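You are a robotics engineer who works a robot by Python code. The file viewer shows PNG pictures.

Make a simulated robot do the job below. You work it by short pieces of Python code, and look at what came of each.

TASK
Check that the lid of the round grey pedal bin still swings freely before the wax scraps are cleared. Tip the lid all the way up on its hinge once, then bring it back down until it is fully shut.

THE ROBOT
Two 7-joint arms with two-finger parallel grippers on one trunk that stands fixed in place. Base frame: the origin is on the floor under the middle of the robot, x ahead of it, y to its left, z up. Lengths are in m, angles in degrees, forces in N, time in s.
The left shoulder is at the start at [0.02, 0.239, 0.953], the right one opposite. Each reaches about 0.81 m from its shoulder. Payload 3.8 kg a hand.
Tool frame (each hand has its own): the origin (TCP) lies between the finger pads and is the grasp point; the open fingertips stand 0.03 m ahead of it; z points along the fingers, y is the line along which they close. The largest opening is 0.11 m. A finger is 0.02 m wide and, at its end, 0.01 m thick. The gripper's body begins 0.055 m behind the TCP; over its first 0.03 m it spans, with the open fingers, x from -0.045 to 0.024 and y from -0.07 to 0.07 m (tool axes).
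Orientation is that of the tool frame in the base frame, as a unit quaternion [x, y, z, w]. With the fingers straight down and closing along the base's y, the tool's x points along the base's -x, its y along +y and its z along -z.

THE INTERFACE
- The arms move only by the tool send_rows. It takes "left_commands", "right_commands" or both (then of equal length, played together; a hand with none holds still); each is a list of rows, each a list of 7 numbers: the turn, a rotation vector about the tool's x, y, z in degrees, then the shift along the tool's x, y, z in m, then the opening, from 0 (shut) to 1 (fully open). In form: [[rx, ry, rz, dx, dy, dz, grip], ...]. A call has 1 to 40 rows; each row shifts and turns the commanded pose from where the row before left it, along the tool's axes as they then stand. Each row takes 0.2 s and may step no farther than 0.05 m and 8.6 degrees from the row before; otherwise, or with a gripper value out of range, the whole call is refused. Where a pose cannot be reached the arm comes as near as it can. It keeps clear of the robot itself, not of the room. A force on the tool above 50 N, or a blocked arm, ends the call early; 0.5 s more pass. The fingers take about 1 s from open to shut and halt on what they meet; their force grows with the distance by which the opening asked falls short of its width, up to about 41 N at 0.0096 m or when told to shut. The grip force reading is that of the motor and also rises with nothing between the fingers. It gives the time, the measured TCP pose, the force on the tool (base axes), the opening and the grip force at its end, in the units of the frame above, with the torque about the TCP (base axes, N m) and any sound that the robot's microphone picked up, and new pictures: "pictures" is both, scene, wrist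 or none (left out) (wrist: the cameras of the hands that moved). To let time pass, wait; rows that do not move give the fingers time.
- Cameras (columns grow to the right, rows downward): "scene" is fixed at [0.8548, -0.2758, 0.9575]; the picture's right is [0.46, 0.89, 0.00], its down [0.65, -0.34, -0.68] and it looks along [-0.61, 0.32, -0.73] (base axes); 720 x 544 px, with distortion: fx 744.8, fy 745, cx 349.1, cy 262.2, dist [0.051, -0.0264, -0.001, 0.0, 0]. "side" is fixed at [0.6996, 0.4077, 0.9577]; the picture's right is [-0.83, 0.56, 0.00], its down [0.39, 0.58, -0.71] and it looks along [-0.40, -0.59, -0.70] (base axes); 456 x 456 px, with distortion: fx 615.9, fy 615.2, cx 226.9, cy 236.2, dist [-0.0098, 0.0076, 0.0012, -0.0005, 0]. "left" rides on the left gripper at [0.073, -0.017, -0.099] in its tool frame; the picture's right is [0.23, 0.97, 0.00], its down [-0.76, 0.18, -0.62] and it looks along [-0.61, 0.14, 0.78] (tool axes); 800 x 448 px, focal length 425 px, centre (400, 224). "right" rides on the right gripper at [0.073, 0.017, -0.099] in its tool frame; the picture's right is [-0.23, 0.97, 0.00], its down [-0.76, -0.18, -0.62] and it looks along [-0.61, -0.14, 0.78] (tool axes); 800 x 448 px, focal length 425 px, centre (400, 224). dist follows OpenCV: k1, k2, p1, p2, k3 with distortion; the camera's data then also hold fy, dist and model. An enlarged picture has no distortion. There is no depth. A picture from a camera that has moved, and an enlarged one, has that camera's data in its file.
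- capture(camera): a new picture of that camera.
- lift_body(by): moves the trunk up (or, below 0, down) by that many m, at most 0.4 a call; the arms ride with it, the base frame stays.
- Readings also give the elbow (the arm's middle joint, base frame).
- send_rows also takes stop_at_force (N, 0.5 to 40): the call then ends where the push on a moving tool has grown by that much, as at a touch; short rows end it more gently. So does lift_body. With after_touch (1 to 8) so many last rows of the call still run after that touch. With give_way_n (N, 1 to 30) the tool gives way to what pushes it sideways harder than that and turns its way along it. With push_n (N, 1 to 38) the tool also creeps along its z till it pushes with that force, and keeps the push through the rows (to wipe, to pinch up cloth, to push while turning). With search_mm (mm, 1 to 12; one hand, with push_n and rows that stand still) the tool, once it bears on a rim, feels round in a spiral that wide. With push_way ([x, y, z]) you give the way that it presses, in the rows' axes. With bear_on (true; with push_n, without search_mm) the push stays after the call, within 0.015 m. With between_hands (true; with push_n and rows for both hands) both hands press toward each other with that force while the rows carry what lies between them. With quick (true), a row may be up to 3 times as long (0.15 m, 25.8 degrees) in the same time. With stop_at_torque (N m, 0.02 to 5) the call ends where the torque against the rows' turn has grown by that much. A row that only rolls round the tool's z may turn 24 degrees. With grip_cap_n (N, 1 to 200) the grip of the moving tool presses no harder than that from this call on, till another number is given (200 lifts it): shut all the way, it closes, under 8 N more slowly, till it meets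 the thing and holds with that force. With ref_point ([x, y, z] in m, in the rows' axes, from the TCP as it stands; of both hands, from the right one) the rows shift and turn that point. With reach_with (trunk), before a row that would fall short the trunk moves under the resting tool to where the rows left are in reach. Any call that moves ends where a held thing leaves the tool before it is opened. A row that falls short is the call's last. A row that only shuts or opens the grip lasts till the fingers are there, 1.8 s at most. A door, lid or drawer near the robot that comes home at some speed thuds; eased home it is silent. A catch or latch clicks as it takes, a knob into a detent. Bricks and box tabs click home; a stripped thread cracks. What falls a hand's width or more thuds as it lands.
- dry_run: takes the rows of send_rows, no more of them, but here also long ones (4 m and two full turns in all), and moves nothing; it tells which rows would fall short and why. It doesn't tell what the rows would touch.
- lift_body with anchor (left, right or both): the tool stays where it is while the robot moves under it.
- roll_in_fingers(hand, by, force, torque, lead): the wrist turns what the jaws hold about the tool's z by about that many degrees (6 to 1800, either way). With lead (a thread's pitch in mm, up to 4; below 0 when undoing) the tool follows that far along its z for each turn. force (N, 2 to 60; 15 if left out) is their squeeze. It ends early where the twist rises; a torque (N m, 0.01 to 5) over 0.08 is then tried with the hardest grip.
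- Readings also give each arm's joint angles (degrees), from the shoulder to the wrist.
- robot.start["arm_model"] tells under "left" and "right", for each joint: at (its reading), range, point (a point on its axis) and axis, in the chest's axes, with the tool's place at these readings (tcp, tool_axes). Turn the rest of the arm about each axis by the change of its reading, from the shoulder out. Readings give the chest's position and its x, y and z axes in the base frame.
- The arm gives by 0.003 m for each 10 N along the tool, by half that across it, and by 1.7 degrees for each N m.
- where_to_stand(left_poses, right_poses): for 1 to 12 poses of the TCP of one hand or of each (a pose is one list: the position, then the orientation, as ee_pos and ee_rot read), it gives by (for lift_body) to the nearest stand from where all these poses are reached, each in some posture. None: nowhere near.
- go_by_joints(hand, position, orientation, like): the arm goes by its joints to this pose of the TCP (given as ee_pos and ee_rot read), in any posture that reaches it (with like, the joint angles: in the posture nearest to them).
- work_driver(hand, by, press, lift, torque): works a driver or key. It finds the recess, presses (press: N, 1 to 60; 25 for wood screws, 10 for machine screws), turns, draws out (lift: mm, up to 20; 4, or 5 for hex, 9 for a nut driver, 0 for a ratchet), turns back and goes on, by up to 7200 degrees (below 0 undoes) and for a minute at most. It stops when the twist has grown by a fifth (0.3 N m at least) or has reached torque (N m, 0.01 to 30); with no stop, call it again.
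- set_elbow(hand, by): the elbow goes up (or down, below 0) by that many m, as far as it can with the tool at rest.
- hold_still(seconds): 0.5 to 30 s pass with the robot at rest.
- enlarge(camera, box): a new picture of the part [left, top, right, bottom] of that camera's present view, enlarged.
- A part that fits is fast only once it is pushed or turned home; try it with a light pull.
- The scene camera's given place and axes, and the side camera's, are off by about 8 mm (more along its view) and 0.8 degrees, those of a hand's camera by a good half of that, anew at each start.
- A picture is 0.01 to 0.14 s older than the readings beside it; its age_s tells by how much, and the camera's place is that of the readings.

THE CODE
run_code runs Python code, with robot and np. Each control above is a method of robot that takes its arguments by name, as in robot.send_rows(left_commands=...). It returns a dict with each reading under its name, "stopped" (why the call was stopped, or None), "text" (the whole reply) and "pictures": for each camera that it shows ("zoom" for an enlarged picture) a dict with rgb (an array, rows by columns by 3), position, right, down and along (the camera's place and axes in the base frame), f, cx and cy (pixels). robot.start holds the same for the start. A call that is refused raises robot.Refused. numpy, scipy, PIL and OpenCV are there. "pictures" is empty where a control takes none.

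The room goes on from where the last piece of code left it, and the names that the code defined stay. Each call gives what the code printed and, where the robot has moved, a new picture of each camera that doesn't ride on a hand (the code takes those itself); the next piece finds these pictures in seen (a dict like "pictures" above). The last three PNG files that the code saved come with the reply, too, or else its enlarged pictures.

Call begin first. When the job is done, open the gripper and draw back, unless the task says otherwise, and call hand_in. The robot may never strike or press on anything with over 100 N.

Request:
begin()

```text
The code runs in /workdir/runs/start0.
time: 0.0
left_ee_pos: [0.3183, 0.1603, 0.5039]
left_ee_rot: [0.0, 1.0, 0.001, 0.001]
left_contact_force: [0.7, 0.3, -0.3]
left_wrist_torque: [0.01, -0.02, -0.01]
left_width: 0.1102
left_gripper_force: 0.0
left_joint angles: [2.3, 13.3, -25.6, 110.6, 13.6, -106.5, 29.6]
left_elbow: [0.0596, 0.3032, 0.6383]
right_ee_pos: [0.3792, -0.1844, 0.5475]
right_ee_rot: [0.0, 1.0, -0.001, 0.0]
right_contact_force: [0.9, 0.9, 0.1]
right_wrist_torque: [-0.02, -0.01, 0.02]
right_width: 0.1098
right_gripper_force: 0.1
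right_joint angles: [23.5, 29.1, -41.2, 105.6, 37.8, -102.7, 44.7]
right_elbow: [0.1578, -0.3796, 0.6944]
trunk travel left (down, up): [-0.05, 0.52]
chest position: [-0.0, 0.0002, 0.9534]
chest axes: [[1.0, -0.0002, 0.0], [0.0002, 1.0, 0.0], [0.0, 0.0, 1.0]]
at 0 s; pictures: scene, side
```

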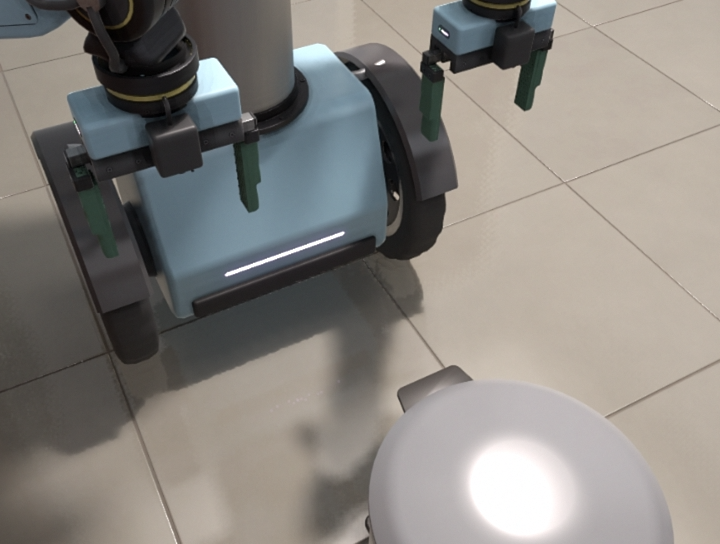

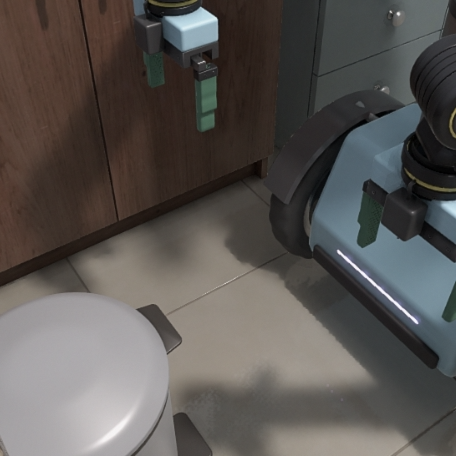

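```python
import json
from PIL import Image
print(robot.start.keys())
print(json.dumps(robot.start['arm_model'],default=lambda o:np.asarray(o).tolist()))
P={}
for c in ['left','right']:
    r=robot.capture(camera=c)
    p=r['pictures'][c]
    P[c]=p
    print({k:v for k,v in p.items() if k!='rgb'})
    Image.fromarray(p['rgb']).save(c+'.png')
for c in ['scene','side']:
    print({k:v for k,v in robot.start['pictures'][c].items() if k!='rgb'})
```

```text
dict_keys(['stopped', 'text', 'time', 'left_ee_pos', 'left_ee_rot', 'left_contact_force', 'left_wrist_torque', 'left_width', 'left_gripper_force', 'left_joint angles', 'left_elbow', 'right_ee_pos', 'right_ee_rot', 'right_contact_force', 'right_wrist_torque', 'right_width', 'right_gripper_force', 'right_joint angles', 'right_elbow', 'trunk travel left (down, up)', 'chest position', 'chest axes', 'pictures', 'arm_model'])
{"left": {"at": [2.33, 13.35, -25.57, 110.6, 13.61, -106.45, 29.64], "range": [[-66.0, 170.0], [-23.0, 147.0], [-147.0, 147.0], [2.0, 144.0], [-164.0, 164.0], [-115.0, 115.0], [-172.0, 172.0]], "point": [[0.02, 0.1698, 0.0], [0.02, 0.2388, 0.0], [0.0238, 0.2611, -0.094], [0.0595, 0.3008, -0.3153], [0.1494, 0.2577, -0.3159], [0.3181, 0.1617, -0.2586], [0.3181, 0.1617, -0.3136]], "axis": [[0.0, -1.0, 0.0], [0.9992, 0.0, 0.0407], [-0.0396, -0.2309, 0.9722], [-0.4229, -0.8777, -0.2256], [-0.8335, 0.4744, -0.2832], [-0.4946, -0.8691, 0.0001], [0.0001, 0.0, 1.0]], "slides": [false, false, false, false, false, false, false], "tcp": [0.3181, 0.1617, -0.4486], "tool_axes": [[-1.0, 0.0002, 0.0001], [0.0002, 1.0, 0.0], [-0.0001, 0.0, -1.0]]}, "right": {"at": [23.49, 29.12, -41.25, 105.58, 37.79, -102.74, 44.65], "range": [[-66.0, 170.0], [-23.0, 147.0], [-147.0, 147.0], [2.0, 144.0], [-164.0, 164.0], [-115.0, 115.0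], [-172.0, 172.0]], "point": [[0.02, -0.1698, 0.0], [0.02, -0.2388, 0.0], [0.0537, -0.2859, -0.0775], [0.1565, -0.3786, -0.2581], [0.239, -0.3227, -0.2599], [0.3794, -0.1839, -0.2153], [0.3794, -0.184, -0.2703]], "axis": [[0.0, -1.0, 0.0], [-0.9171, 0.0, -0.3987], [0.3483, -0.4866, -0.8012], [0.4588, -0.6569, 0.5983], [0.6939, 0.6855, 0.2205], [0.7027, -0.7115, 0.0009], [0.0006, -0.0006, -1.0]], "slides": [false, false, false, false, false, false, false], "tcp": [0.3795, -0.184, -0.4053], "tool_axes": [[-1.0, 0.0002, -0.0006], [0.0002, 1.0, -0.0006], [0.0006, -0.0006, -1.0]]}}
{'position': array([0.2451, 0.1442, 0.6034]), 'right': array([-0.228 ,  0.9736, -0.001 ]), 'down': array([0.7616, 0.1789, 0.6228]), 'along': array([ 0.6067,  0.1413, -0.7823]), 'f': 425.4, 'cx': 400.0, 'cy': 224.0, 'age_s': 0.02}
{'position': array([ 0.307 , -0.1651,  0.6458]), 'right': array([ 0.2264,  0.9741, -0.0016]), 'down': array([ 0.7621, -0.1761,  0.6231]), 'along': array([ 0.6066, -0.1422, -0.7822]), 'f': 425.4, 'cx': 400.0, 'cy': 224.0, 'age_s': 0.019}
{'position': array([ 0.8548, -0.2758,  0.9575]), 'right': array([0.4622, 0.8868, 0.    ]), 'down': array([ 0.6465, -0.337 , -0.6845]), 'along': array([-0.607 ,  0.3164, -0.729 ]), 'f': 744.8, 'cx': 349.1, 'cy': 262.2, 'fy': 745.0, 'dist': array([ 0.051 , -0.0264, -0.001 ,  0.    ,  0.    ]), 'model': 'radial', 'age_s': 0.051}
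{'position': array([0.6996, 0.4077, 0.9577]), 'right': array([-0.8285,  0.5601,  0.    ]), 'down': array([ 0.3932,  0.5817, -0.7121]), 'along': array([-0.3988, -0.5899, -0.7021]), 'f': 615.9, 'cx': 226.9, 'cy': 236.2, 'fy': 615.2, 'dist': array([-0.0098,  0.0076,  0.0012, -0.0005,  0.    ]), 'model': 'radial', 'age_s': 0.039}
at 0 s; pictures: left.png, right.png
```

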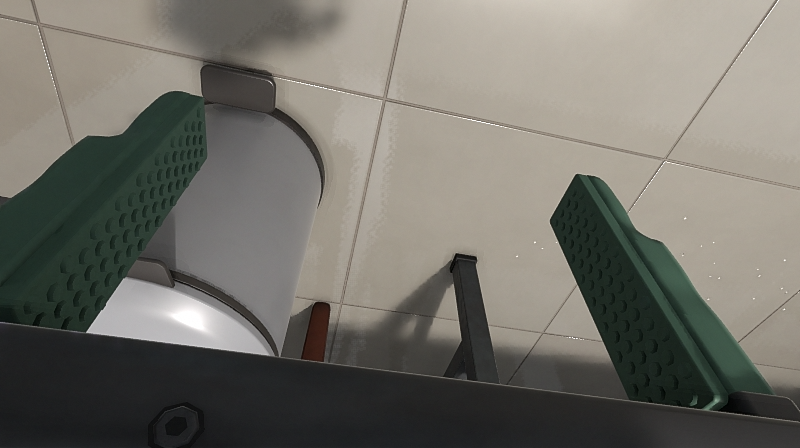

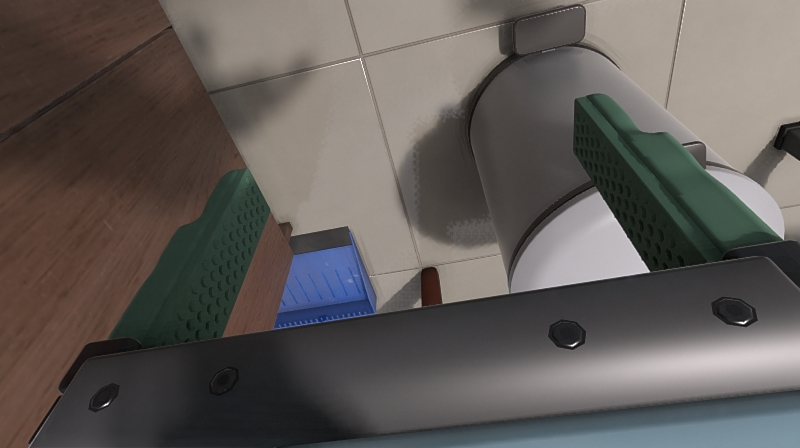

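```python
import cv2
from scipy.spatial.transform import Rotation as R
def ray(p,u,v):
    if 'dist' in p and p.get('dist') is not None:
        K=np.array([[p['f'],0,p['cx']],[0,p.get('fy',p['f']),p['cy']],[0,0,1.]])
        x,y=cv2.undistortPoints(np.array([[[u,v]]],float),K,np.asarray(p['dist'],float))[0,0]
    else:
        x=(u-p['cx'])/p['f'];y=(v-p['cy'])/p.get('fy',p['f'])
    d=np.asarray(p['along'])+x*np.asarray(p['right'])+y*np.asarray(p['down'])
    return np.asarray(p['position']),d/np.linalg.norm(d)
def proj(p,X):
    X=np.atleast_2d(X)-p['position']
    C=np.stack([X@p['right'],X@p['down'],X@p['along']],1)
    K=np.array([[p['f'],0,p['cx']],[0,p.get('fy',p['f']),p['cy']],[0,0,1.]])
    d=np.asarray(p['dist'],float) if p.get('dist') is not None else np.zeros(5)
    return cv2.projectPoints(C,np.zeros(3),np.zeros(3),K,d)[0][:,0]
def tri(*rs):
    A=np.zeros((3,3));b=np.zeros(3)
    for o,d in rs:
        M=np.eye(3)-np.outer(d,d);A+=M;b+=M@o
    X=np.linalg.solve(A,b)
    return X,[float(np.linalg.norm(np.cross(X-o,d))) for o,d in rs]
def onz(r,z):
    o,d=r;return o+d*(z-o[2])/d[2]
S=robot.start['pictures']
print(tri(ray(S['scene'],399,391),ray(S['side'],154,304)))
print(tri(ray(S['scene'],457,365),ray(S['side'],182,340)))
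print(tri(ray(S['scene'],404,412),ray(S['side'],137,308)))
print(tri(ray(S['scene'],473,380),ray(S['side'],168,354)))
z1=robot.enlarge(camera='scene',box=[340,330,540,544])['pictures']['zoom']
z2=robot.enlarge(camera='side',box=[0,250,230,456])['pictures']['zoom']
z3=robot.enlarge(camera='left',box=[60,200,340,380])['pictures']['zoom']
```

```text
(array([ 0.5099325 , -0.04819564,  0.34988865]), [0.010497223991251301, 0.010497223991251301])
(array([0.50955748, 0.01851237, 0.34957818]), [0.010871182987883856, 0.010871182987883947])
(array([ 0.53094773, -0.0554077 ,  0.34851836]), [0.011157217393821249, 0.01115721739382144])
(array([0.53141797, 0.02385931, 0.34648625]), [0.009762727613700048, 0.009762727613700155])
at 0 s; pictures: 004_zoom.png, 005_zoom.png, 006_zoom.png
```

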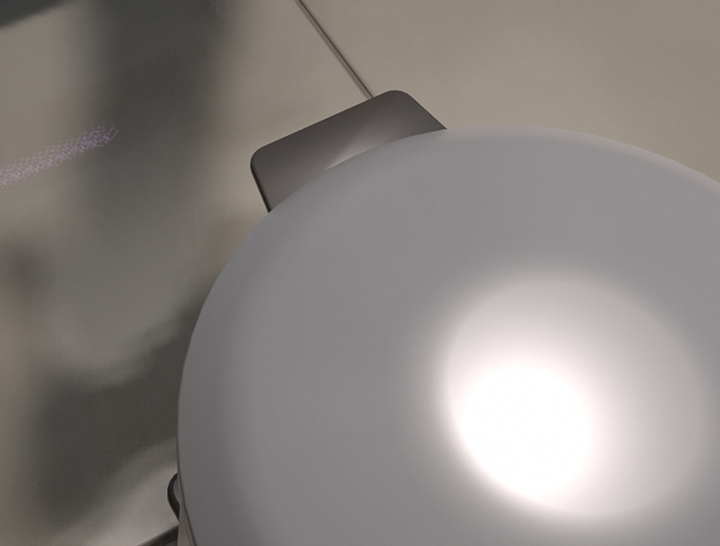

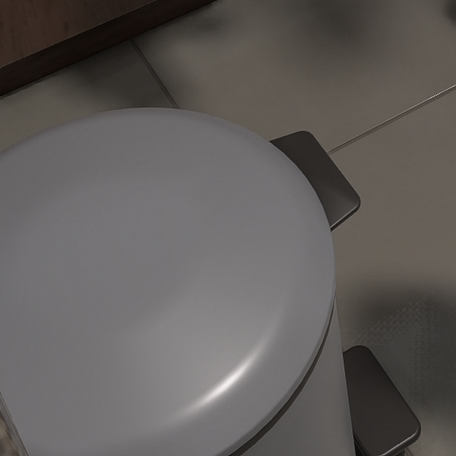

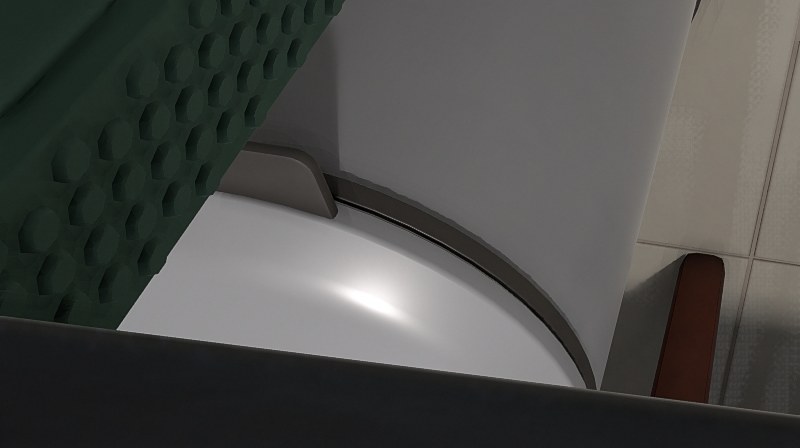

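```python
print('leg',onz(ray(P['left'],463,260),0), onz(ray(P['right'],785,135),0))
print('brush',onz(ray(P['left'],322,303),0.02), onz(ray(P['right'],430,267),0.02))
print('cab',onz(ray(P['right'],160,0),0),onz(ray(P['right'],283,228),0))
print('pedal',tri(ray(P['left'],275,75),ray(P['right'],585,5)),tri(ray(P['left'],202,63),ray(P['right'],513,19)))
print('tab',tri(ray(P['left'],168,262),ray(P['right'],704,142)))
state={k:robot.start[k] for k in robot.start}
def upd(r):
    for k in r:
        if k not in('pictures','text'): state[k]=r[k]
    return r
def pose(h):
    return np.array(state[h+'_ee_pos']),R.from_quat(state[h+'_ee_rot'])
def rows_to(p0,R0,p1,R1,grip,step=0.03,rstep=6.):
    p1=np.array(p1,float)
    rv=(R0.inv()*R1).as_rotvec()
    n=int(max(1,np.ceil(np.linalg.norm(p1-p0)/step),np.ceil(np.degrees(np.linalg.norm(rv))/rstep)))
    ps=[(p0+(p1-p0)*i/n,R0*R.from_rotvec(rv*i/n)) for i in range(n+1)]
    return rows_from(ps,grip)
def rows_from(ps,grip):
    rows=[]
    for (pa,Ra),(pb,Rb) in zip(ps[:-1],ps[1:]):
        rows.append(list(map(float,np.degrees((Ra.inv()*Rb).as_rotvec())))+list(map(float,Ra.inv().apply(pb-pa)))+[float(grip)])
    return rows
def brief(r,h):
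    print('t',r['time'],'stop',r['stopped'],'pos',r[h+'_ee_pos'],'rot',r[h+'_ee_rot'],'F',r[h+'_contact_force'],'T',r[h+'_wrist_torque'],'w',r[h+'_width'],'gf',r[h+'_gripper_force'],'J',r[h+'_joint angles'],'el',r[h+'_elbow'])
def move(h,p1,R1=None,grip=1.,step=0.03,rstep=6.,**kw):
    p0,R0=pose(h)
    if R1 is None:R1=R0
    rows=rows_to(p0,R0,p1,R1,grip,step,rstep)
    r=upd(robot.send_rows(**{h+'_commands':rows},**kw))
    brief(r,h)
    return r
def cap(c,name=None):
    p=robot.capture(camera=c)['pictures'][c]
    Image.fromarray(p['rgb']).save((name or c)+'.png')
    return p
Rdown=R.from_quat([0,1,0,0])
r=move('right',[0.40,-0.12,0.68],R.from_euler('y',-15,degrees=True)*Rdown)
print(r['text'])
A1=cap('right')
```

```text
leg [0.77213275 0.39277744 0.        ] [0.7677149  0.38335283 0.        ]
brush [0.93659318 0.14070451 0.02      ] [ 0.91563637 -0.24453335  0.02      ]
cab [ 0.35215887 -0.51380848  0.        ] [ 0.76602428 -0.5078236   0.        ]
pedal (array([0.47002589, 0.0317197 , 0.05893061]), [0.0032160934487645556, 0.0032160934487644216]) (array([ 0.46867622, -0.05676948,  0.06497361]), [0.0010356994355156337, 0.0010356994355154353])
tab (array([0.50497528, 0.0208591 , 0.36322806]), [0.0030895234924326297, 0.003089523492432764])
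t 1.4 stop None pos [0.3997, -0.1212, 0.6802] rot [0.001, 0.992, -0.002, 0.13] F [0.3, -0.5, 0.5] T [-0.01, 0.02, -0.03] w 0.1098 gf 0.1 J [46.1, 30.2, -57.1, 119.7, 44.4, -107.5, 67.2] el [0.2415, -0.3795, 0.7675]
time: 1.4
left_ee_pos: [0.3184, 0.1602, 0.5038]
left_ee_rot: [0.0, 1.0, 0.001, 0.001]
left_contact_force: [-0.2, 0.4, -0.4]
left_wrist_torque: [0.04, 0.04, 0.0]
left_width: 0.1102
left_gripper_force: 0.1
left_joint angles: [2.3, 13.3, -25.6, 110.5, 13.6, -106.3, 29.6]
left_elbow: [0.0592, 0.3014, 0.6371]
right_ee_pos: [0.3997, -0.1212, 0.6802]
right_ee_rot: [0.001, 0.992, -0.002, 0.13]
right_contact_force: [0.3, -0.5, 0.5]
right_wrist_torque: [-0.01, 0.02, -0.03]
right_width: 0.1098
right_gripper_force: 0.1
right_joint angles: [46.1, 30.2, -57.1, 119.7, 44.4, -107.5, 67.2]
right_elbow: [0.2415, -0.3795, 0.7675]
right joints allow a turn about the tool's z of: [110.0, -260.0]
trunk travel left (down, up): [-0.05, 0.52]
chest position: [-0.0, 0.0002, 0.9539]
chest axes: [[1.0, -0.0001, 0.0], [0.0001, 1.0, 0.0], [0.0, 0.0, 1.0]]
at 1 s; pictures: scene, side, right.png
```

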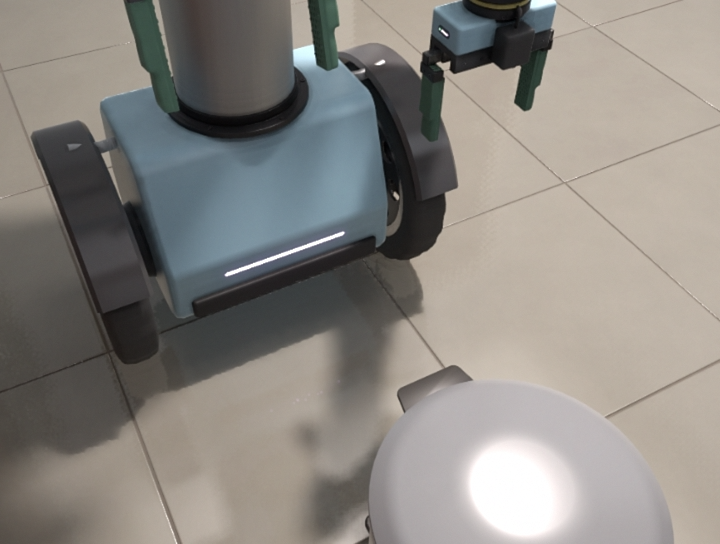

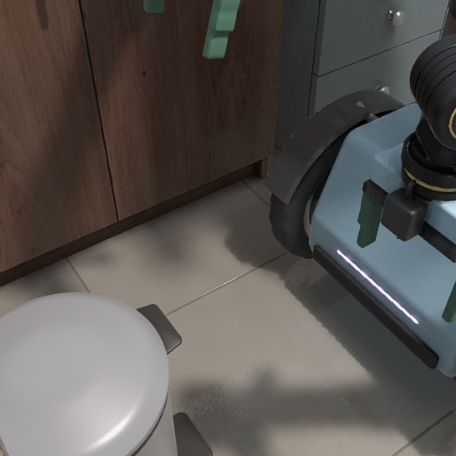

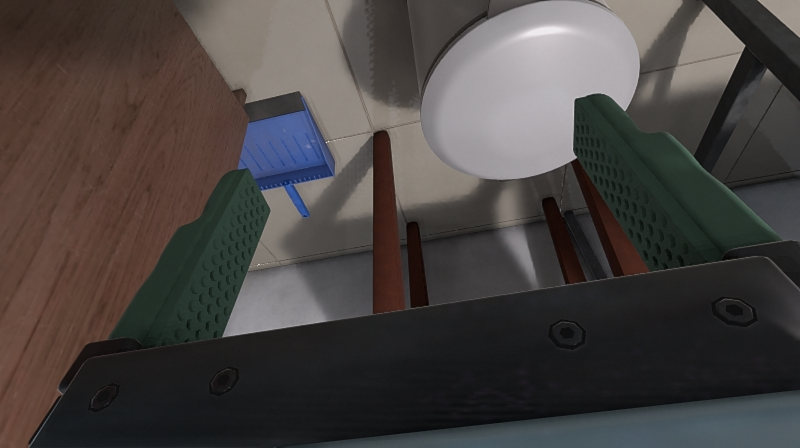

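```python
r=move('right',[0.42,-0.12,0.70],R.from_euler('y',-48,degrees=True)*Rdown)
A2=cap('right','a2')
r=move('right',[0.47,-0.10,0.60],R.from_euler('y',5,degrees=True)*Rdown)
A3=cap('right','a3')
```

```text
t 3.2 stop None pos [0.4202, -0.1173, 0.7001] rot [0.0, 0.913, 0.003, 0.408] F [0.2, 0.4, 0.5] T [-0.01, 0.03, -0.01] w 0.1098 gf 0.0 J [45.8, 36.3, -70.8, 130.9, 9.1, -95.3, 75.5] el [0.2253, -0.4049, 0.7689]
t 5.5 stop None pos [0.4697, -0.1023, 0.6005] rot [0.002, 0.999, 0.001, -0.046] F [-0.2, -0.4, 0.1] T [0.03, 0.0, 0.02] w 0.1098 gf 0.0 J [53.0, 18.6, -61.8, 79.9, 57.2, -99.3, 51.1] el [0.2807, -0.3176, 0.7761]
at 5 s; pictures: scene, side, a2.png, a3.png
```

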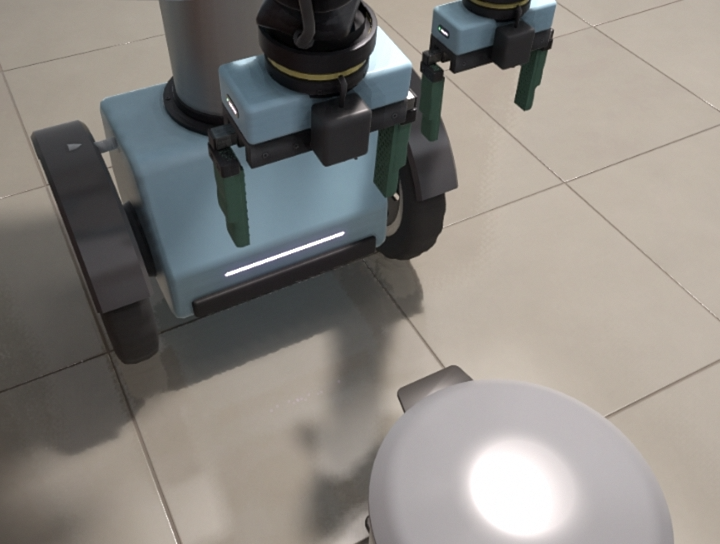

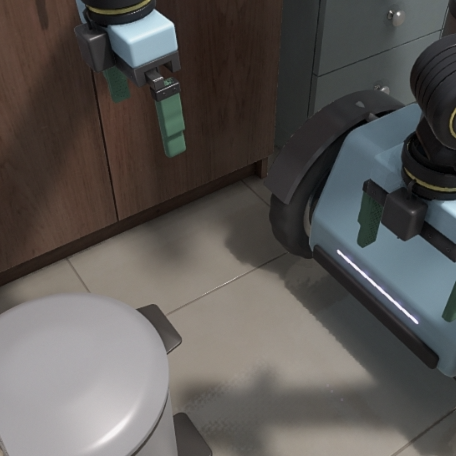

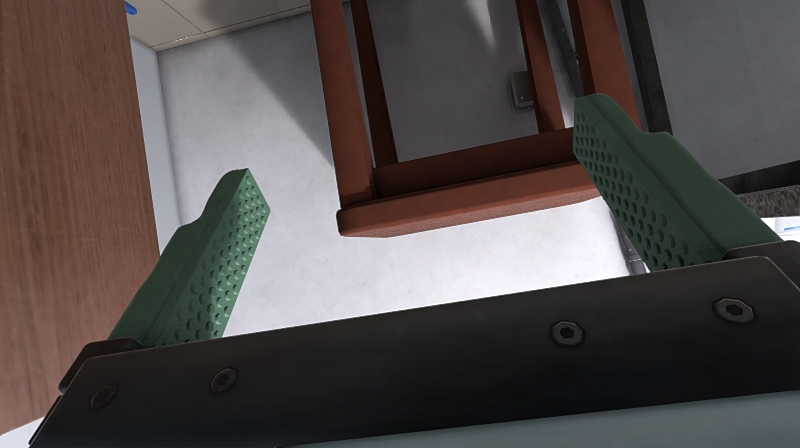

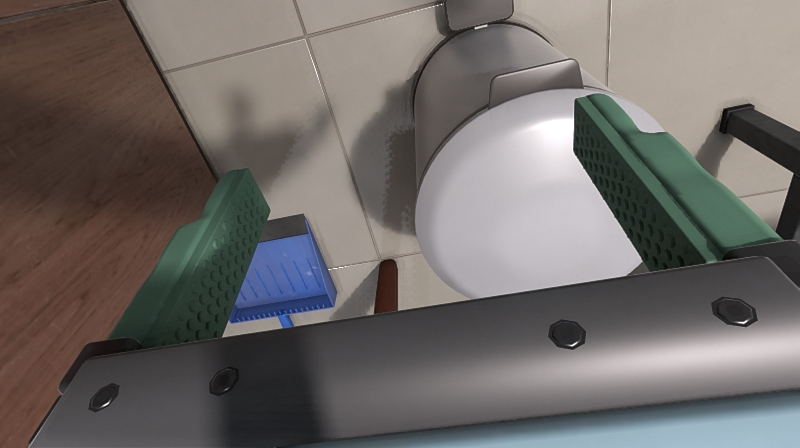

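```python
z=robot.enlarge(camera='right',box=[400,20,680,180])['pictures']['zoom']; Z3=z
Image.fromarray(z['rgb']).save('z3.png')
print({k:v for k,v in z.items() if k!='rgb'})
r=move('right',[0.53,-0.20,0.58],R.from_euler('z',50,degrees=True)*R.from_euler('y',-8,degrees=True)*Rdown)
A4=cap('right','a4')
```

```text
{'position': array([ 0.4073, -0.0841,  0.7057]), 'right': array([ 0.2292,  0.9732, -0.0202]), 'down': array([ 0.8147, -0.1805,  0.5512]), 'along': array([ 0.5328, -0.1427, -0.8341]), 'f': 1191.2, 'cx': 8.0, 'cy': 571.2, 'age_s': 0.039}
t 7.7 stop None pos [0.5307, -0.1999, 0.5805] rot [-0.423, 0.903, 0.03, 0.064] F [-0.4, 0.0, -0.8] T [-0.01, -0.01, -0.04] w 0.1098 gf 0.0 J [54.4, 31.0, -63.7, 75.3, 61.3, -79.8, -12.5] el [0.2619, -0.3803, 0.795]
at 8 s; pictures: scene, side, z3.png, a4.png
```

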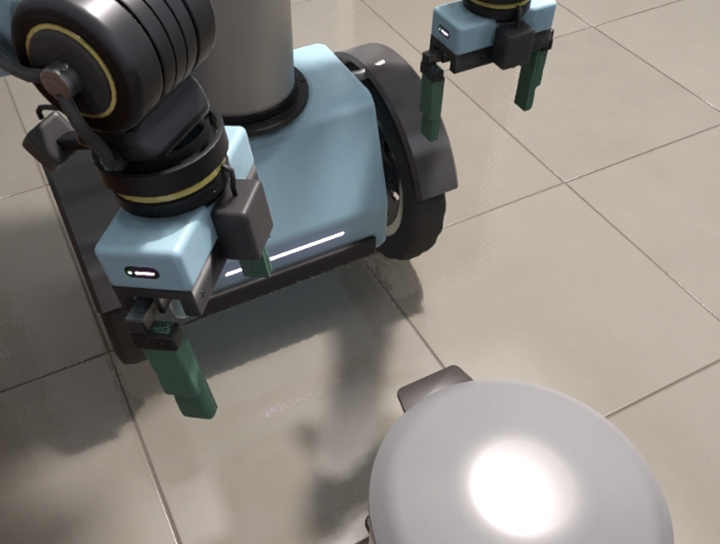

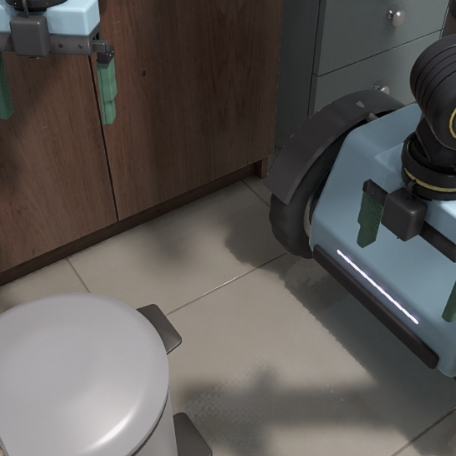

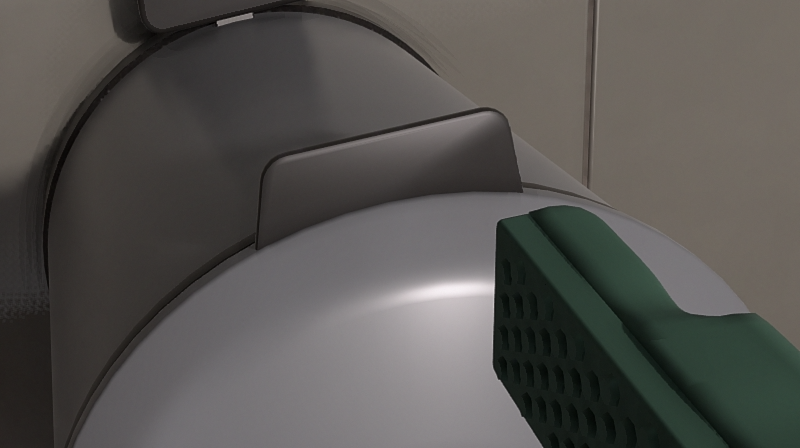

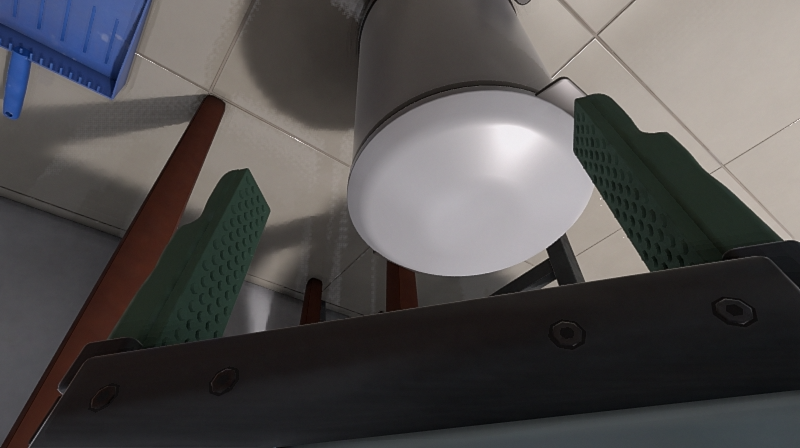

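```python
r=move('right',[0.60,-0.24,0.56],R.from_euler('z',75,degrees=True)*R.from_euler('y',-3,degrees=True)*Rdown)
A5=cap('right','a5')
Z5=robot.enlarge(camera='right',box=[250,20,650,300])['pictures']['zoom']
Image.fromarray(Z5['rgb']).save('z5.png')
```

```text
t 9.3 stop None pos [0.6014, -0.239, 0.561] rot [-0.608, 0.794, 0.013, 0.021] F [-0.8, -0.2, -0.4] T [-0.02, 0.02, -0.01] w 0.1098 gf 0.0 J [64.6, 15.0, -66.3, 31.9, 65.5, -76.1, -60.9] el [0.3123, -0.294, 0.8272]
at 9 s; pictures: scene, side, a5.png, z5.png
```

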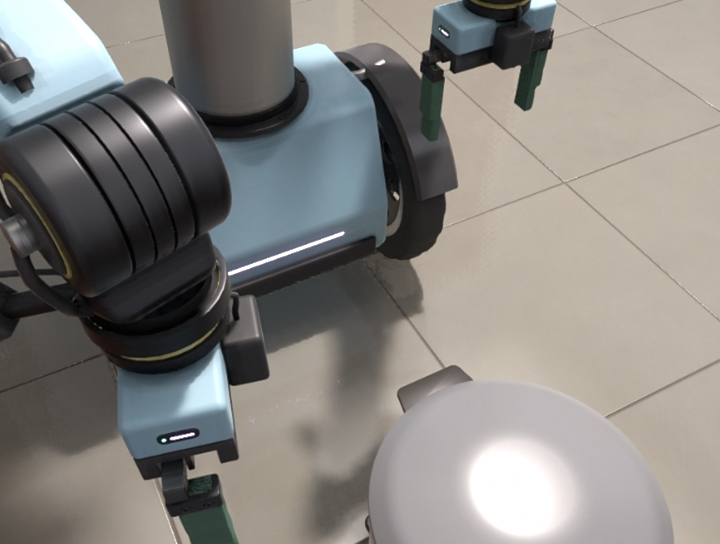

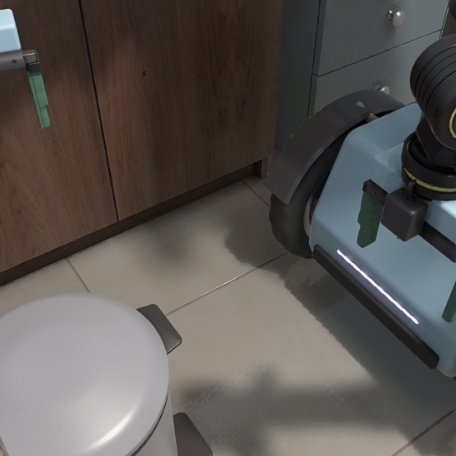

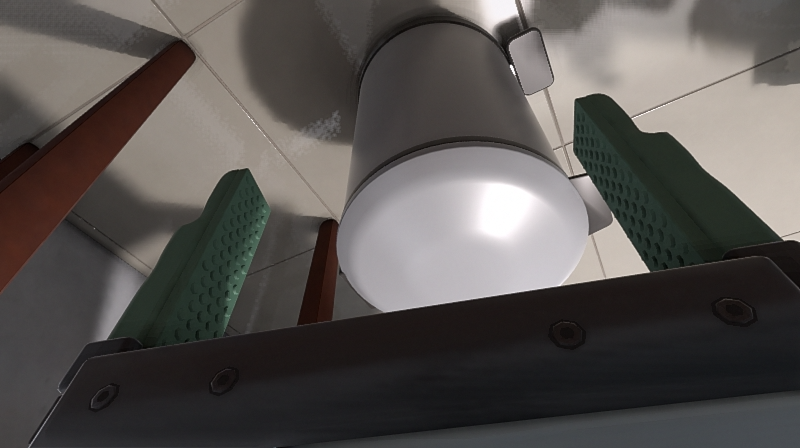

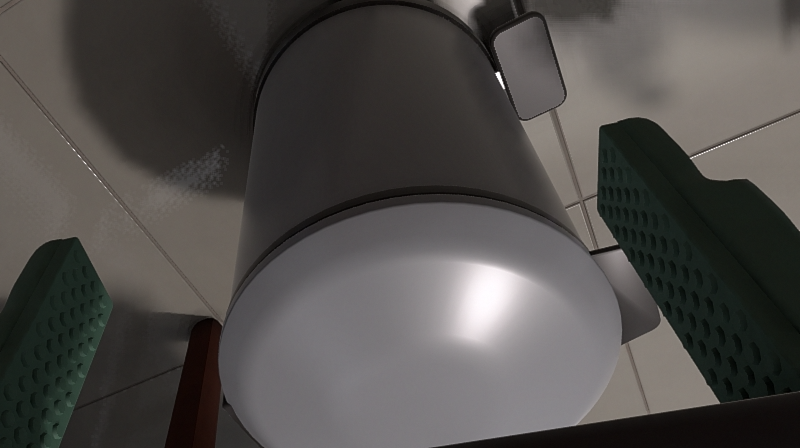

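```python
from scipy.optimize import least_squares
print('right root',tri(ray(Z3,257,249),ray(Z5,590,254),ray(A4,537,94)))
print('left root',tri(ray(Z3,522,192),ray(Z5,622,345),ray(z3,337,217)))
print('left front',tri(ray(Z3,502,106),ray(Z5,664,327),ray(z3,311,151)))
print('right front',tri(ray(Z3,263,160),ray(A4,566,76)))
obs=[(Z5,[(260,268),(330,217),(400,197),(440,194),(500,201),(550,220),(588,252)]),(Z3,[(75,447),(130,355),(200,283),(255,247),(523,190),(570,197)]),(A4,[(375,130),(420,100),(480,87),(535,95)]),(z3,[(340,203),(440,243),(520,302),(580,375)])]
def res(x):
    out=[]
    for p,pts in obs:
        for u,v in pts:
            q=onz(ray(p,u,v),x[2]);out.append(np.hypot(q[0]-x[0],q[1]-x[1])-x[3])
    return out
s=least_squares(res,[0.65,-0.015,0.35,0.115]);print(s.x,np.round(s.fun,4))
for p,pts in [(A4,[(348,200),(400,263),(460,276),(530,258),(580,215)]),(A1,[(421,120),(450,167),(500,180),(560,165),(639,65)])]:
    print([np.round(onz(ray(p,u,v),s.x[2]+0.012),3) for u,v in pts])
print('hinge?',onz(ray(Z5,224,402),s.x[2]),onz(ray(Z5,224,402),s.x[2]-0.02))
```

```text
right root (array([ 0.53411009, -0.04568608,  0.34963032]), [0.0031014689347805702, 0.0004703767653167605, 0.0026626880241613082])
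left root (array([0.53389316, 0.02476617, 0.3626683 ]), [0.003978802606965545, 0.004323402722769166, 0.003142287427009481])
left front (array([0.50832787, 0.01976195, 0.36224318]), [0.003649117894968693, 0.0026520489344259157, 0.002099138564418619])
right front (array([ 0.50911327, -0.04048316,  0.35036808]), [0.0020135667815380895, 0.00201356678153821])
[ 0.65239433 -0.01473141  0.35902706  0.1247447 ] [-0.002   0.0012  0.0019  0.0021  0.0019  0.0014 -0.0007 -0.008  -0.0057
 -0.0026 -0.0014  0.0023  0.0029  0.001   0.0032  0.0034  0.0028 -0.0024
 -0.0002 -0.0014  0.0001]
[array([ 0.706, -0.12 ,  0.371]), array([ 0.755, -0.021,  0.371]), array([0.734, 0.051, 0.371]), array([0.664, 0.092, 0.371]), array([0.589, 0.08 , 0.371])]
[array([ 0.623, -0.13 ,  0.371]), array([ 0.709, -0.108,  0.371]), array([ 0.752, -0.045,  0.371]), array([0.745, 0.034, 0.371]), array([0.613, 0.104, 0.371])]
hinge? [ 0.77093531 -0.04954112  0.35902706] [ 0.78472371 -0.03209677  0.33902706]
at 9 s; pictures: none, as the robot has not moved
```

```python
AM=robot.start['arm_model']
def fk(h,q,chest=np.array([0,0,0.9034])):
    m=AM[h];Rr=R.identity();t=np.zeros(3);pts=[]
    for i in range(7):
        a=np.array(m['axis'][i]);p=np.array(m['point'][i])
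        pts.append(Rr.apply(p)+t+chest)
        Ri=R.from_rotvec(a/np.linalg.norm(a)*np.radians(q[i]-m['at'][i]))
        t=t+Rr.apply(p-Ri.apply(p));Rr=Rr*Ri
    return Rr.apply(m['tcp'])+t+chest,Rr*R.from_matrix(np.array(m['tool_axes']).T),pts
print(fk('right',state['right_joint angles'],np.array(state['chest position']))[0],state['right_ee_pos'])
def ik(h,p,Rt,q0):
    rg=np.array(AM[h]['range']);q0=np.clip(q0,rg[:,0]+1,rg[:,1]-1)
    def f(q):
        a,b,_=fk(h,q);return np.r_[(a-p)*1000,np.degrees((b.inv()*Rt).as_rotvec())*3,(q-q0)*0.005]
    s=least_squares(f,q0,bounds=(rg[:,0],rg[:,1]));return s.x,np.linalg.norm(s.fun[:3]),np.linalg.norm(s.fun[3:6])/3
def tool(pitch,yaw,roll=0):
    # camera on top, fingers forward
    ph,ps=np.radians([pitch,yaw])
    z=np.array([np.cos(ph)*np.cos(ps),np.cos(ph)*np.sin(ps),-np.sin(ph)])
    x=np.array([np.sin(ph)*np.cos(ps),np.sin(ph)*np.sin(ps),np.cos(ph)])
    return R.from_matrix(np.stack([x,np.cross(z,x),z],1))*R.from_euler('z',roll,degrees=True)
H=np.array([0.775,-0.015,0.352])
for q0 in ([30,10,-30,40,0,-30,-150],[30,10,-30,40,0,-30,150],[30,10,-30,40,90,-30,-90]):
  q=np.array(q0,float)
  for th in [0,15,30,45,60,70,80,85,90]:
    tip=H+0.255*np.array([-np.cos(np.radians(th)),0,np.sin(np.radians(th))])
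    Rt=tool(22,15)
    p=tip-Rt.apply([0.01,0,0.03])
    q,e,er=ik('right',p,Rt,q)
    print(th,np.round(p,3),np.round(q),round(e,1),round(er,1))
  print()
```

```text
[ 0.60080798 -0.23987881  0.56184474] [0.6014, -0.239, 0.561]
0 [ 0.49  -0.023  0.354] [   8.  -19.    1.   49.  -31.   10. -172.] 0.0 0.0
15 [ 0.498 -0.023  0.42 ] [   2.  -14.  -12.   70.  -24.   -8. -169.] 0.0 0.0
30 [ 0.524 -0.023  0.481] [   5.  -12.  -17.   80.  -18.  -20. -171.] 0.0 0.0
45 [ 0.564 -0.023  0.534] [  12.  -11.  -18.   82.  -14.  -29. -172.] 0.0 0.0
60 [ 0.617 -0.023  0.575] [  22.  -11.  -17.   76.  -11.  -32. -172.] 0.0 0.0
70 [ 0.657 -0.023  0.594] [  31.  -11.  -16.   66.   -9.  -31. -171.] 0.0 0.0
80 [ 0.7   -0.023  0.605] [  41.  -12.  -15.   52.   -7.  -26. -171.] 0.0 0.0
85 [ 0.722 -0.023  0.608] [  47.  -12.  -14.   41.   -7.  -22. -170.] 0.0 0.0
90 [ 0.745 -0.023  0.609] [  59.  -14.  -12.   19.  -10.  -11. -166.] 0.0 0.0

0 [ 0.49  -0.023  0.354] [  8. -14. -10.  49.  12.   9. 156.] 0.0 0.0
15 [ 0.498 -0.023  0.42 ] [  1. -18.  -6.  70.   7.  -7. 153.] 0.0 0.0
30 [ 0.524 -0.023  0.481] [  3. -22.  -3.  80.   3. -18. 153.] 0.0 0.0
45 [ 0.564 -0.023  0.534] [ 10. -23.  -3.  82.  -3. -27. 160.] 0.0 0.0
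60 [ 0.617 -0.023  0.575] [ 20. -23.  -1.  76.  -5. -30. 163.] 0.0 0.0
70 [ 0.657 -0.023  0.594] [ 29. -22.   2.  66.  -6. -30. 165.] 0.0 0.0
80 [ 0.7   -0.023  0.605] [ 40. -21.   4.  52.  -6. -25. 167.] 0.0 0.0
85 [ 0.722 -0.023  0.608] [ 47. -19.   6.  41.  -7. -21. 169.] 0.0 0.0
90 [ 0.745 -0.023  0.609] [ 59. -18.  12.  19. -12. -10. 172.] 0.0 0.0

0 [ 0.49  -0.023  0.354] [  36.    6. -100.   49.  -51.  -45.  -52.] 0.0 0.0
15 [ 0.498 -0.023  0.42 ] [ 42.  15. -99.  70. -38. -51. -67.] 0.0 0.0
30 [ 0.524 -0.023  0.481] [ 49.  19. -98.  80. -28. -53. -75.] 0.0 0.0
45 [ 0.564 -0.023  0.534] [ 56.  19. -96.  82. -19. -51. -81.] 0.0 0.0
60 [ 0.617 -0.023  0.575] [ 62.  17. -95.  76. -11. -45. -85.] 0.0 0.0
70 [ 0.657 -0.023  0.594] [ 66.  14. -95.  66.  -6. -39. -87.] 0.0 0.0
80 [ 0.7   -0.023  0.605] [ 68.   8. -95.  52.  -2. -30. -89.] 0.0 0.0
85 [ 0.722 -0.023  0.608] [ 69.   3. -95.  41.   0. -24. -90.] 0.0 0.0
90 [ 0.745 -0.023  0.609] [ 69.  -7. -97.  19.   5. -12. -93.] 0.0 0.0
at 9 s; pictures: none, as the robot has not moved
```

```python
Rt=tool(22,15,90)
q=np.array([30,10,-30,60,0,-30,-70.])
for th in [0,15,30,45,60,70,80,85,90]:
    tip=H+0.255*np.array([-np.cos(np.radians(th)),0,np.sin(np.radians(th))])
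    p=tip-Rt.apply([0,-0.01,0.03])
    q,e,er=ik('right',p,Rt,q)
    print(th,np.round(p,3),np.round(q),round(e,1),round(er,1))
p0,R0=pose('right')
rows=rows_to(p0,R0,[0.45,-0.14,0.55],Rt,0.)
print(robot.dry_run(right_commands=rows)['text'])
r=move('right',[0.45,-0.14,0.55],Rt,grip=0.)
r=upd(robot.lift_body(by=-0.05));print(r['text'])
B1=cap('right','b1')
```

```text
0 [ 0.49  -0.023  0.354] [ 23.   5. -67.  49. -74. -32.  27.] 0.0 0.0
15 [ 0.498 -0.023  0.42 ] [ 24.  13. -68.  70. -50. -38.   4.] 0.0 0.0
30 [ 0.524 -0.023  0.481] [ 30.  17. -69.  80. -35. -43.  -7.] 0.0 0.0
45 [ 0.564 -0.023  0.534] [ 38.  17. -69.  82. -23. -44. -14.] 0.0 0.0
60 [ 0.617 -0.023  0.575] [ 46.  15. -69.  76. -14. -42. -19.] 0.0 0.0
70 [ 0.657 -0.023  0.594] [ 51.  12. -69.  66.  -9. -37. -21.] 0.0 0.0
80 [ 0.7   -0.023  0.605] [ 57.   6. -69.  52.  -5. -29. -24.] 0.0 0.0
85 [ 0.722 -0.023  0.608] [ 60.   2. -70.  41.  -3. -23. -25.] 0.0 0.0
90 [ 0.745 -0.023  0.609] [ 65.  -7. -70.  19.  -0. -12. -26.] 0.0 0.0
every row is in reach
t 12.2 stop stopped in row 9 (right hand): the arm was blocked (forearm on something outside); the commanded pose is now the measured one pos [0.5192, -0.1689, 0.5593] rot [0.671, -0.667, 0.19, -0.263] F [0.5, 0.6, -0.6] T [-0.02, -0.03, 0.0] w 0.0 gf 31.2 J [45.7, 38.2, -73.4, 96.5, 23.2, -57.8, -23.0] el [0.2208, -0.4185, 0.7684]
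time: 13.4
left_ee_pos: [0.3173, 0.1628, 0.4545]
left_ee_rot: [0.0, 1.0, 0.001, 0.001]
left_contact_force: [0.0, -0.2, 0.0]
left_wrist_torque: [-0.03, 0.03, -0.03]
left_width: 0.1102
left_gripper_force: 0.1
left_joint angles: [2.3, 13.3, -25.6, 110.1, 13.5, -105.9, 29.6]
left_elbow: [0.0582, 0.2983, 0.5899]
right_ee_pos: [0.5197, -0.1696, 0.5098]
right_ee_rot: [0.671, -0.667, 0.19, -0.263]
right_contact_force: [0.5, 0.0, -0.6]
right_wrist_torque: [0.01, -0.01, -0.01]
right_width: 0.0
right_gripper_force: 31.7
right_joint angles: [45.7, 38.2, -73.6, 96.2, 23.1, -57.4, -22.9]
right_elbow: [0.2227, -0.4181, 0.7237]
trunk travel left (down, up): [0.0, 0.57]
chest position: [0.0008, 0.0008, 0.9059]
chest axes: [[1.0, 0.0, -0.0001], [0.0, 1.0, 0.0], [0.0001, 0.0, 1.0]]
hardest press of base, trunk or arm so far: 34 N
stops so far: 1
at 13 s; hardest press of base, trunk or arm so far: 34 N; pictures: scene, side, b1.png
```

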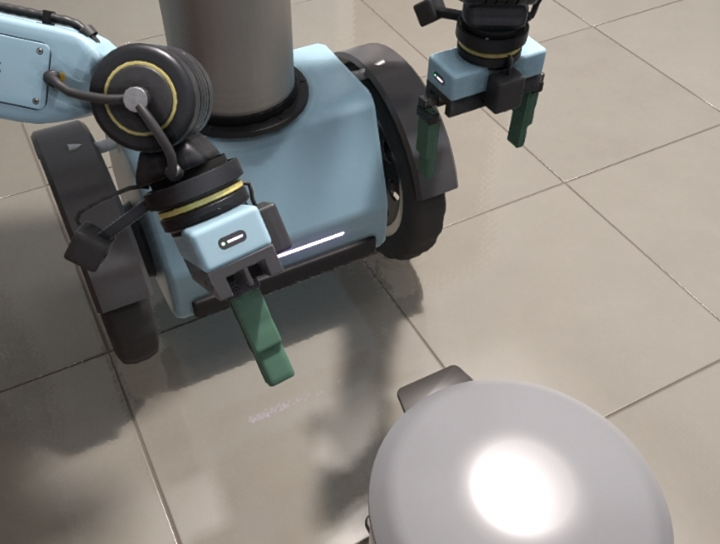

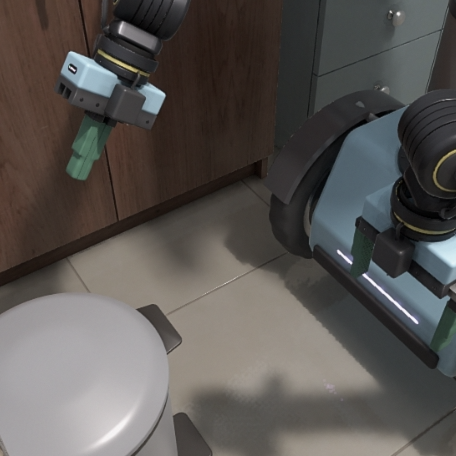

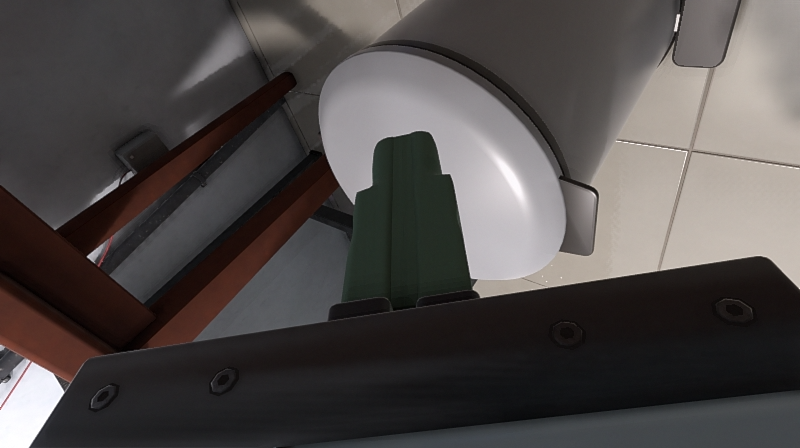

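```python
q=np.array(state['right_joint angles']);p,Rr,pts=fk('right',q,np.array(state['chest position']))
sh,el,wr=pts[1],pts[3],pts[5];print(sh,el,wr)
ax=(wr-sh)/np.linalg.norm(wr-sh)
for a in range(-70,30,10):
    print(a,np.round(sh+R.from_rotvec(ax*np.radians(a)).apply(el-sh),3))
z=robot.enlarge(camera='side',box=[0,0,300,300])['pictures']['zoom']
for u,v in [(0,272),(120,222),(268,158)]:
    print([np.round(onz(ray(S['side'],u,v),zz),3) for zz in (0.05,0.08,0.1)])
```

```text
[ 0.0208 -0.238   0.9059] [ 0.22054443 -0.41500843  0.72270231] [ 0.4049615  -0.18790968  0.66071849]
-70 [ 0.332 -0.325  0.917]
-60 [ 0.323 -0.353  0.896]
-50 [ 0.311 -0.378  0.871]
-40 [ 0.296 -0.397  0.844]
-30 [ 0.279 -0.411  0.815]
-20 [ 0.26  -0.419  0.784]
-10 [ 0.241 -0.42   0.753]
0 [ 0.221 -0.415  0.723]
10 [ 0.201 -0.404  0.694]
20 [ 0.182 -0.387  0.668]
[array([ 0.613, -0.523,  0.05 ]), array([ 0.616, -0.493,  0.08 ]), array([ 0.618, -0.472,  0.1  ])]
[array([ 0.35, -0.52,  0.05]), array([ 0.362, -0.489,  0.08 ]), array([ 0.369, -0.469,  0.1  ])]
[array([-0.049, -0.522,  0.05 ]), array([-0.024, -0.492,  0.08 ]), array([-0.008, -0.471,  0.1  ])]
at 13 s; hardest press of base, trunk or arm so far: 34 N; pictures: 028_zoom.png
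```

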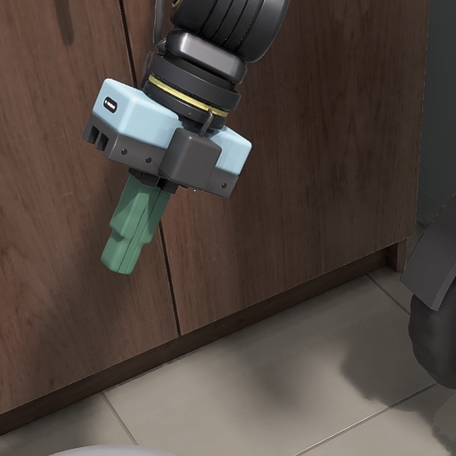

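```python
for by in (-0.03,-0.05,-0.04):
    r=upd(robot.set_elbow(hand='right',by=by));brief(r,'right')
    if r['stopped']:break
print(r['text'])
```

```text
t 14.3 stop None pos [0.5194, -0.1695, 0.5094] rot [0.671, -0.667, 0.19, -0.263] F [0.2, -0.3, -0.8] T [-0.02, -0.01, 0.02] w 0.0 gf 31.3 J [38.9, 36.2, -63.6, 96.6, 21.6, -60.2, -29.8] el [0.2053, -0.4082, 0.6974]
t 15.3 stop None pos [0.5188, -0.17, 0.5095] rot [0.672, -0.667, 0.188, -0.262] F [0.2, 0.9, -0.3] T [0.06, 0.02, 0.01] w 0.0 gf 31.2 J [25.5, 27.5, -42.6, 96.6, 16.6, -65.2, -46.2] el [0.1655, -0.3679, 0.6455]
t 16.3 stop None pos [0.5189, -0.1703, 0.5094] rot [0.671, -0.667, 0.189, -0.263] F [1.1, 0.9, 0.2] T [0.01, -0.01, 0.02] w 0.0 gf 31.6 J [16.4, 14.7, -24.2, 96.6, 9.7, -69.0, -63.8] el [0.134, -0.3091, 0.6093]
time: 16.3
left_ee_pos: [0.3178, 0.1615, 0.4555]
left_ee_rot: [0.0, 1.0, 0.001, 0.001]
left_contact_force: [0.1, 0.2, 0.2]
left_wrist_torque: [0.0, 0.01, 0.01]
left_width: 0.1102
left_gripper_force: 0.1
left_joint angles: [2.4, 13.3, -25.6, 110.7, 13.6, -106.6, 29.6]
left_elbow: [0.0617, 0.3015, 0.5868]
right_ee_pos: [0.5189, -0.1703, 0.5094]
right_ee_rot: [0.671, -0.667, 0.189, -0.263]
right_contact_force: [1.1, 0.9, 0.2]
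right_wrist_torque: [0.01, -0.01, 0.02]
right_width: 0.0
right_gripper_force: 31.6
right_joint angles: [16.4, 14.7, -24.2, 96.6, 9.7, -69.0, -63.8]
right_elbow: [0.134, -0.3091, 0.6093]
trunk travel left (down, up): [0.0, 0.57]
chest position: [0.001, -0.0013, 0.9035]
chest axes: [[1.0, 0.0, 0.0], [0.0, 1.0, 0.0001], [0.0, -0.0001, 1.0]]
hardest press of base, trunk or arm so far: 34 N
stops so far: 1
at 16 s; hardest press of base, trunk or arm so far: 34 N; pictures: scene, side
```

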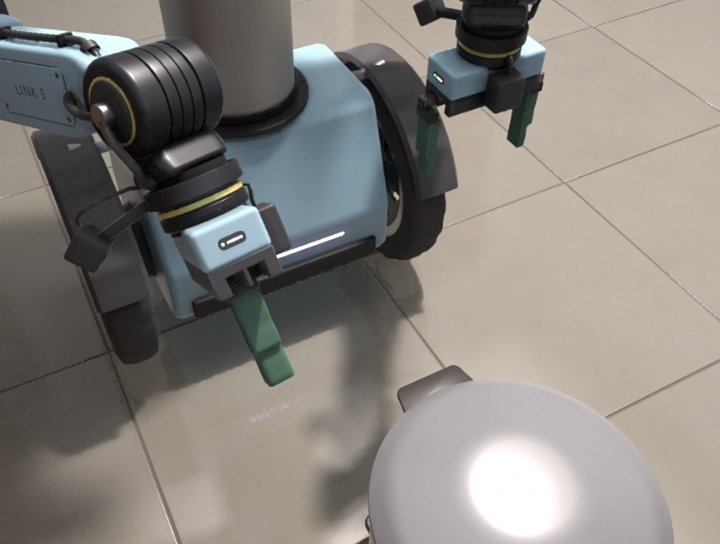

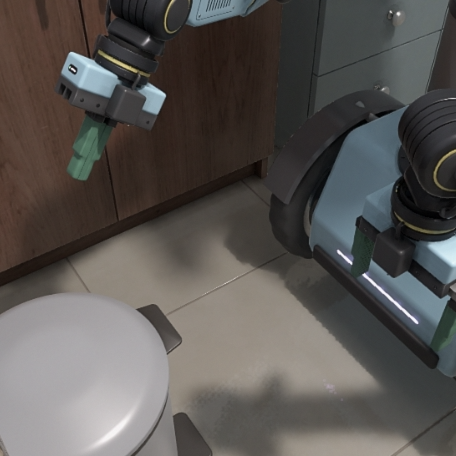

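```python
def gmove(h,p1,R1=None,grip=0.,chunk=3,step=0.025,rstep=5.,**kw):
    p0,R0=pose(h)
    if R1 is None:R1=R0
    rows=rows_to(p0,R0,p1,R1,grip,step,rstep)
    for i in range(0,len(rows),chunk):
        r=upd(robot.send_rows(**{h+'_commands':rows[i:i+chunk]},**kw))
        if r['stopped'] or abs(r[h+'_elbow'][1])>0.365:
            brief(r,h);raise RuntimeError('halt')
    brief(r,h);return r
gmove('right',[0.46,-0.07,0.47],Rt)
gmove('right',[0.45,-0.03,0.37],Rt)
B2=cap('right','b2')
```

```text
t 19.2 stop None pos [0.4604, -0.0702, 0.4698] rot [0.659, -0.505, 0.342, -0.441] F [-0.1, 0.0, 0.4] T [0.0, 0.01, 0.01] w 0.0 gf 31.5 J [-3.0, 5.4, -28.4, 93.6, -29.0, -24.5, -55.1] el [0.0294, -0.2554, 0.5811]
t 21.0 stop None pos [0.4516, -0.0288, 0.3683] rot [0.656, -0.504, 0.342, -0.446] F [-0.5, 0.4, 0.1] T [0.02, -0.03, 0.01] w 0.0 gf 31.6 J [-3.0, -18.2, -3.0, 64.2, -53.5, 5.7, -58.3] el [0.0336, -0.1377, 0.5987]
at 21 s; hardest press of base, trunk or arm so far: 34 N; pictures: scene, side, b2.png
```

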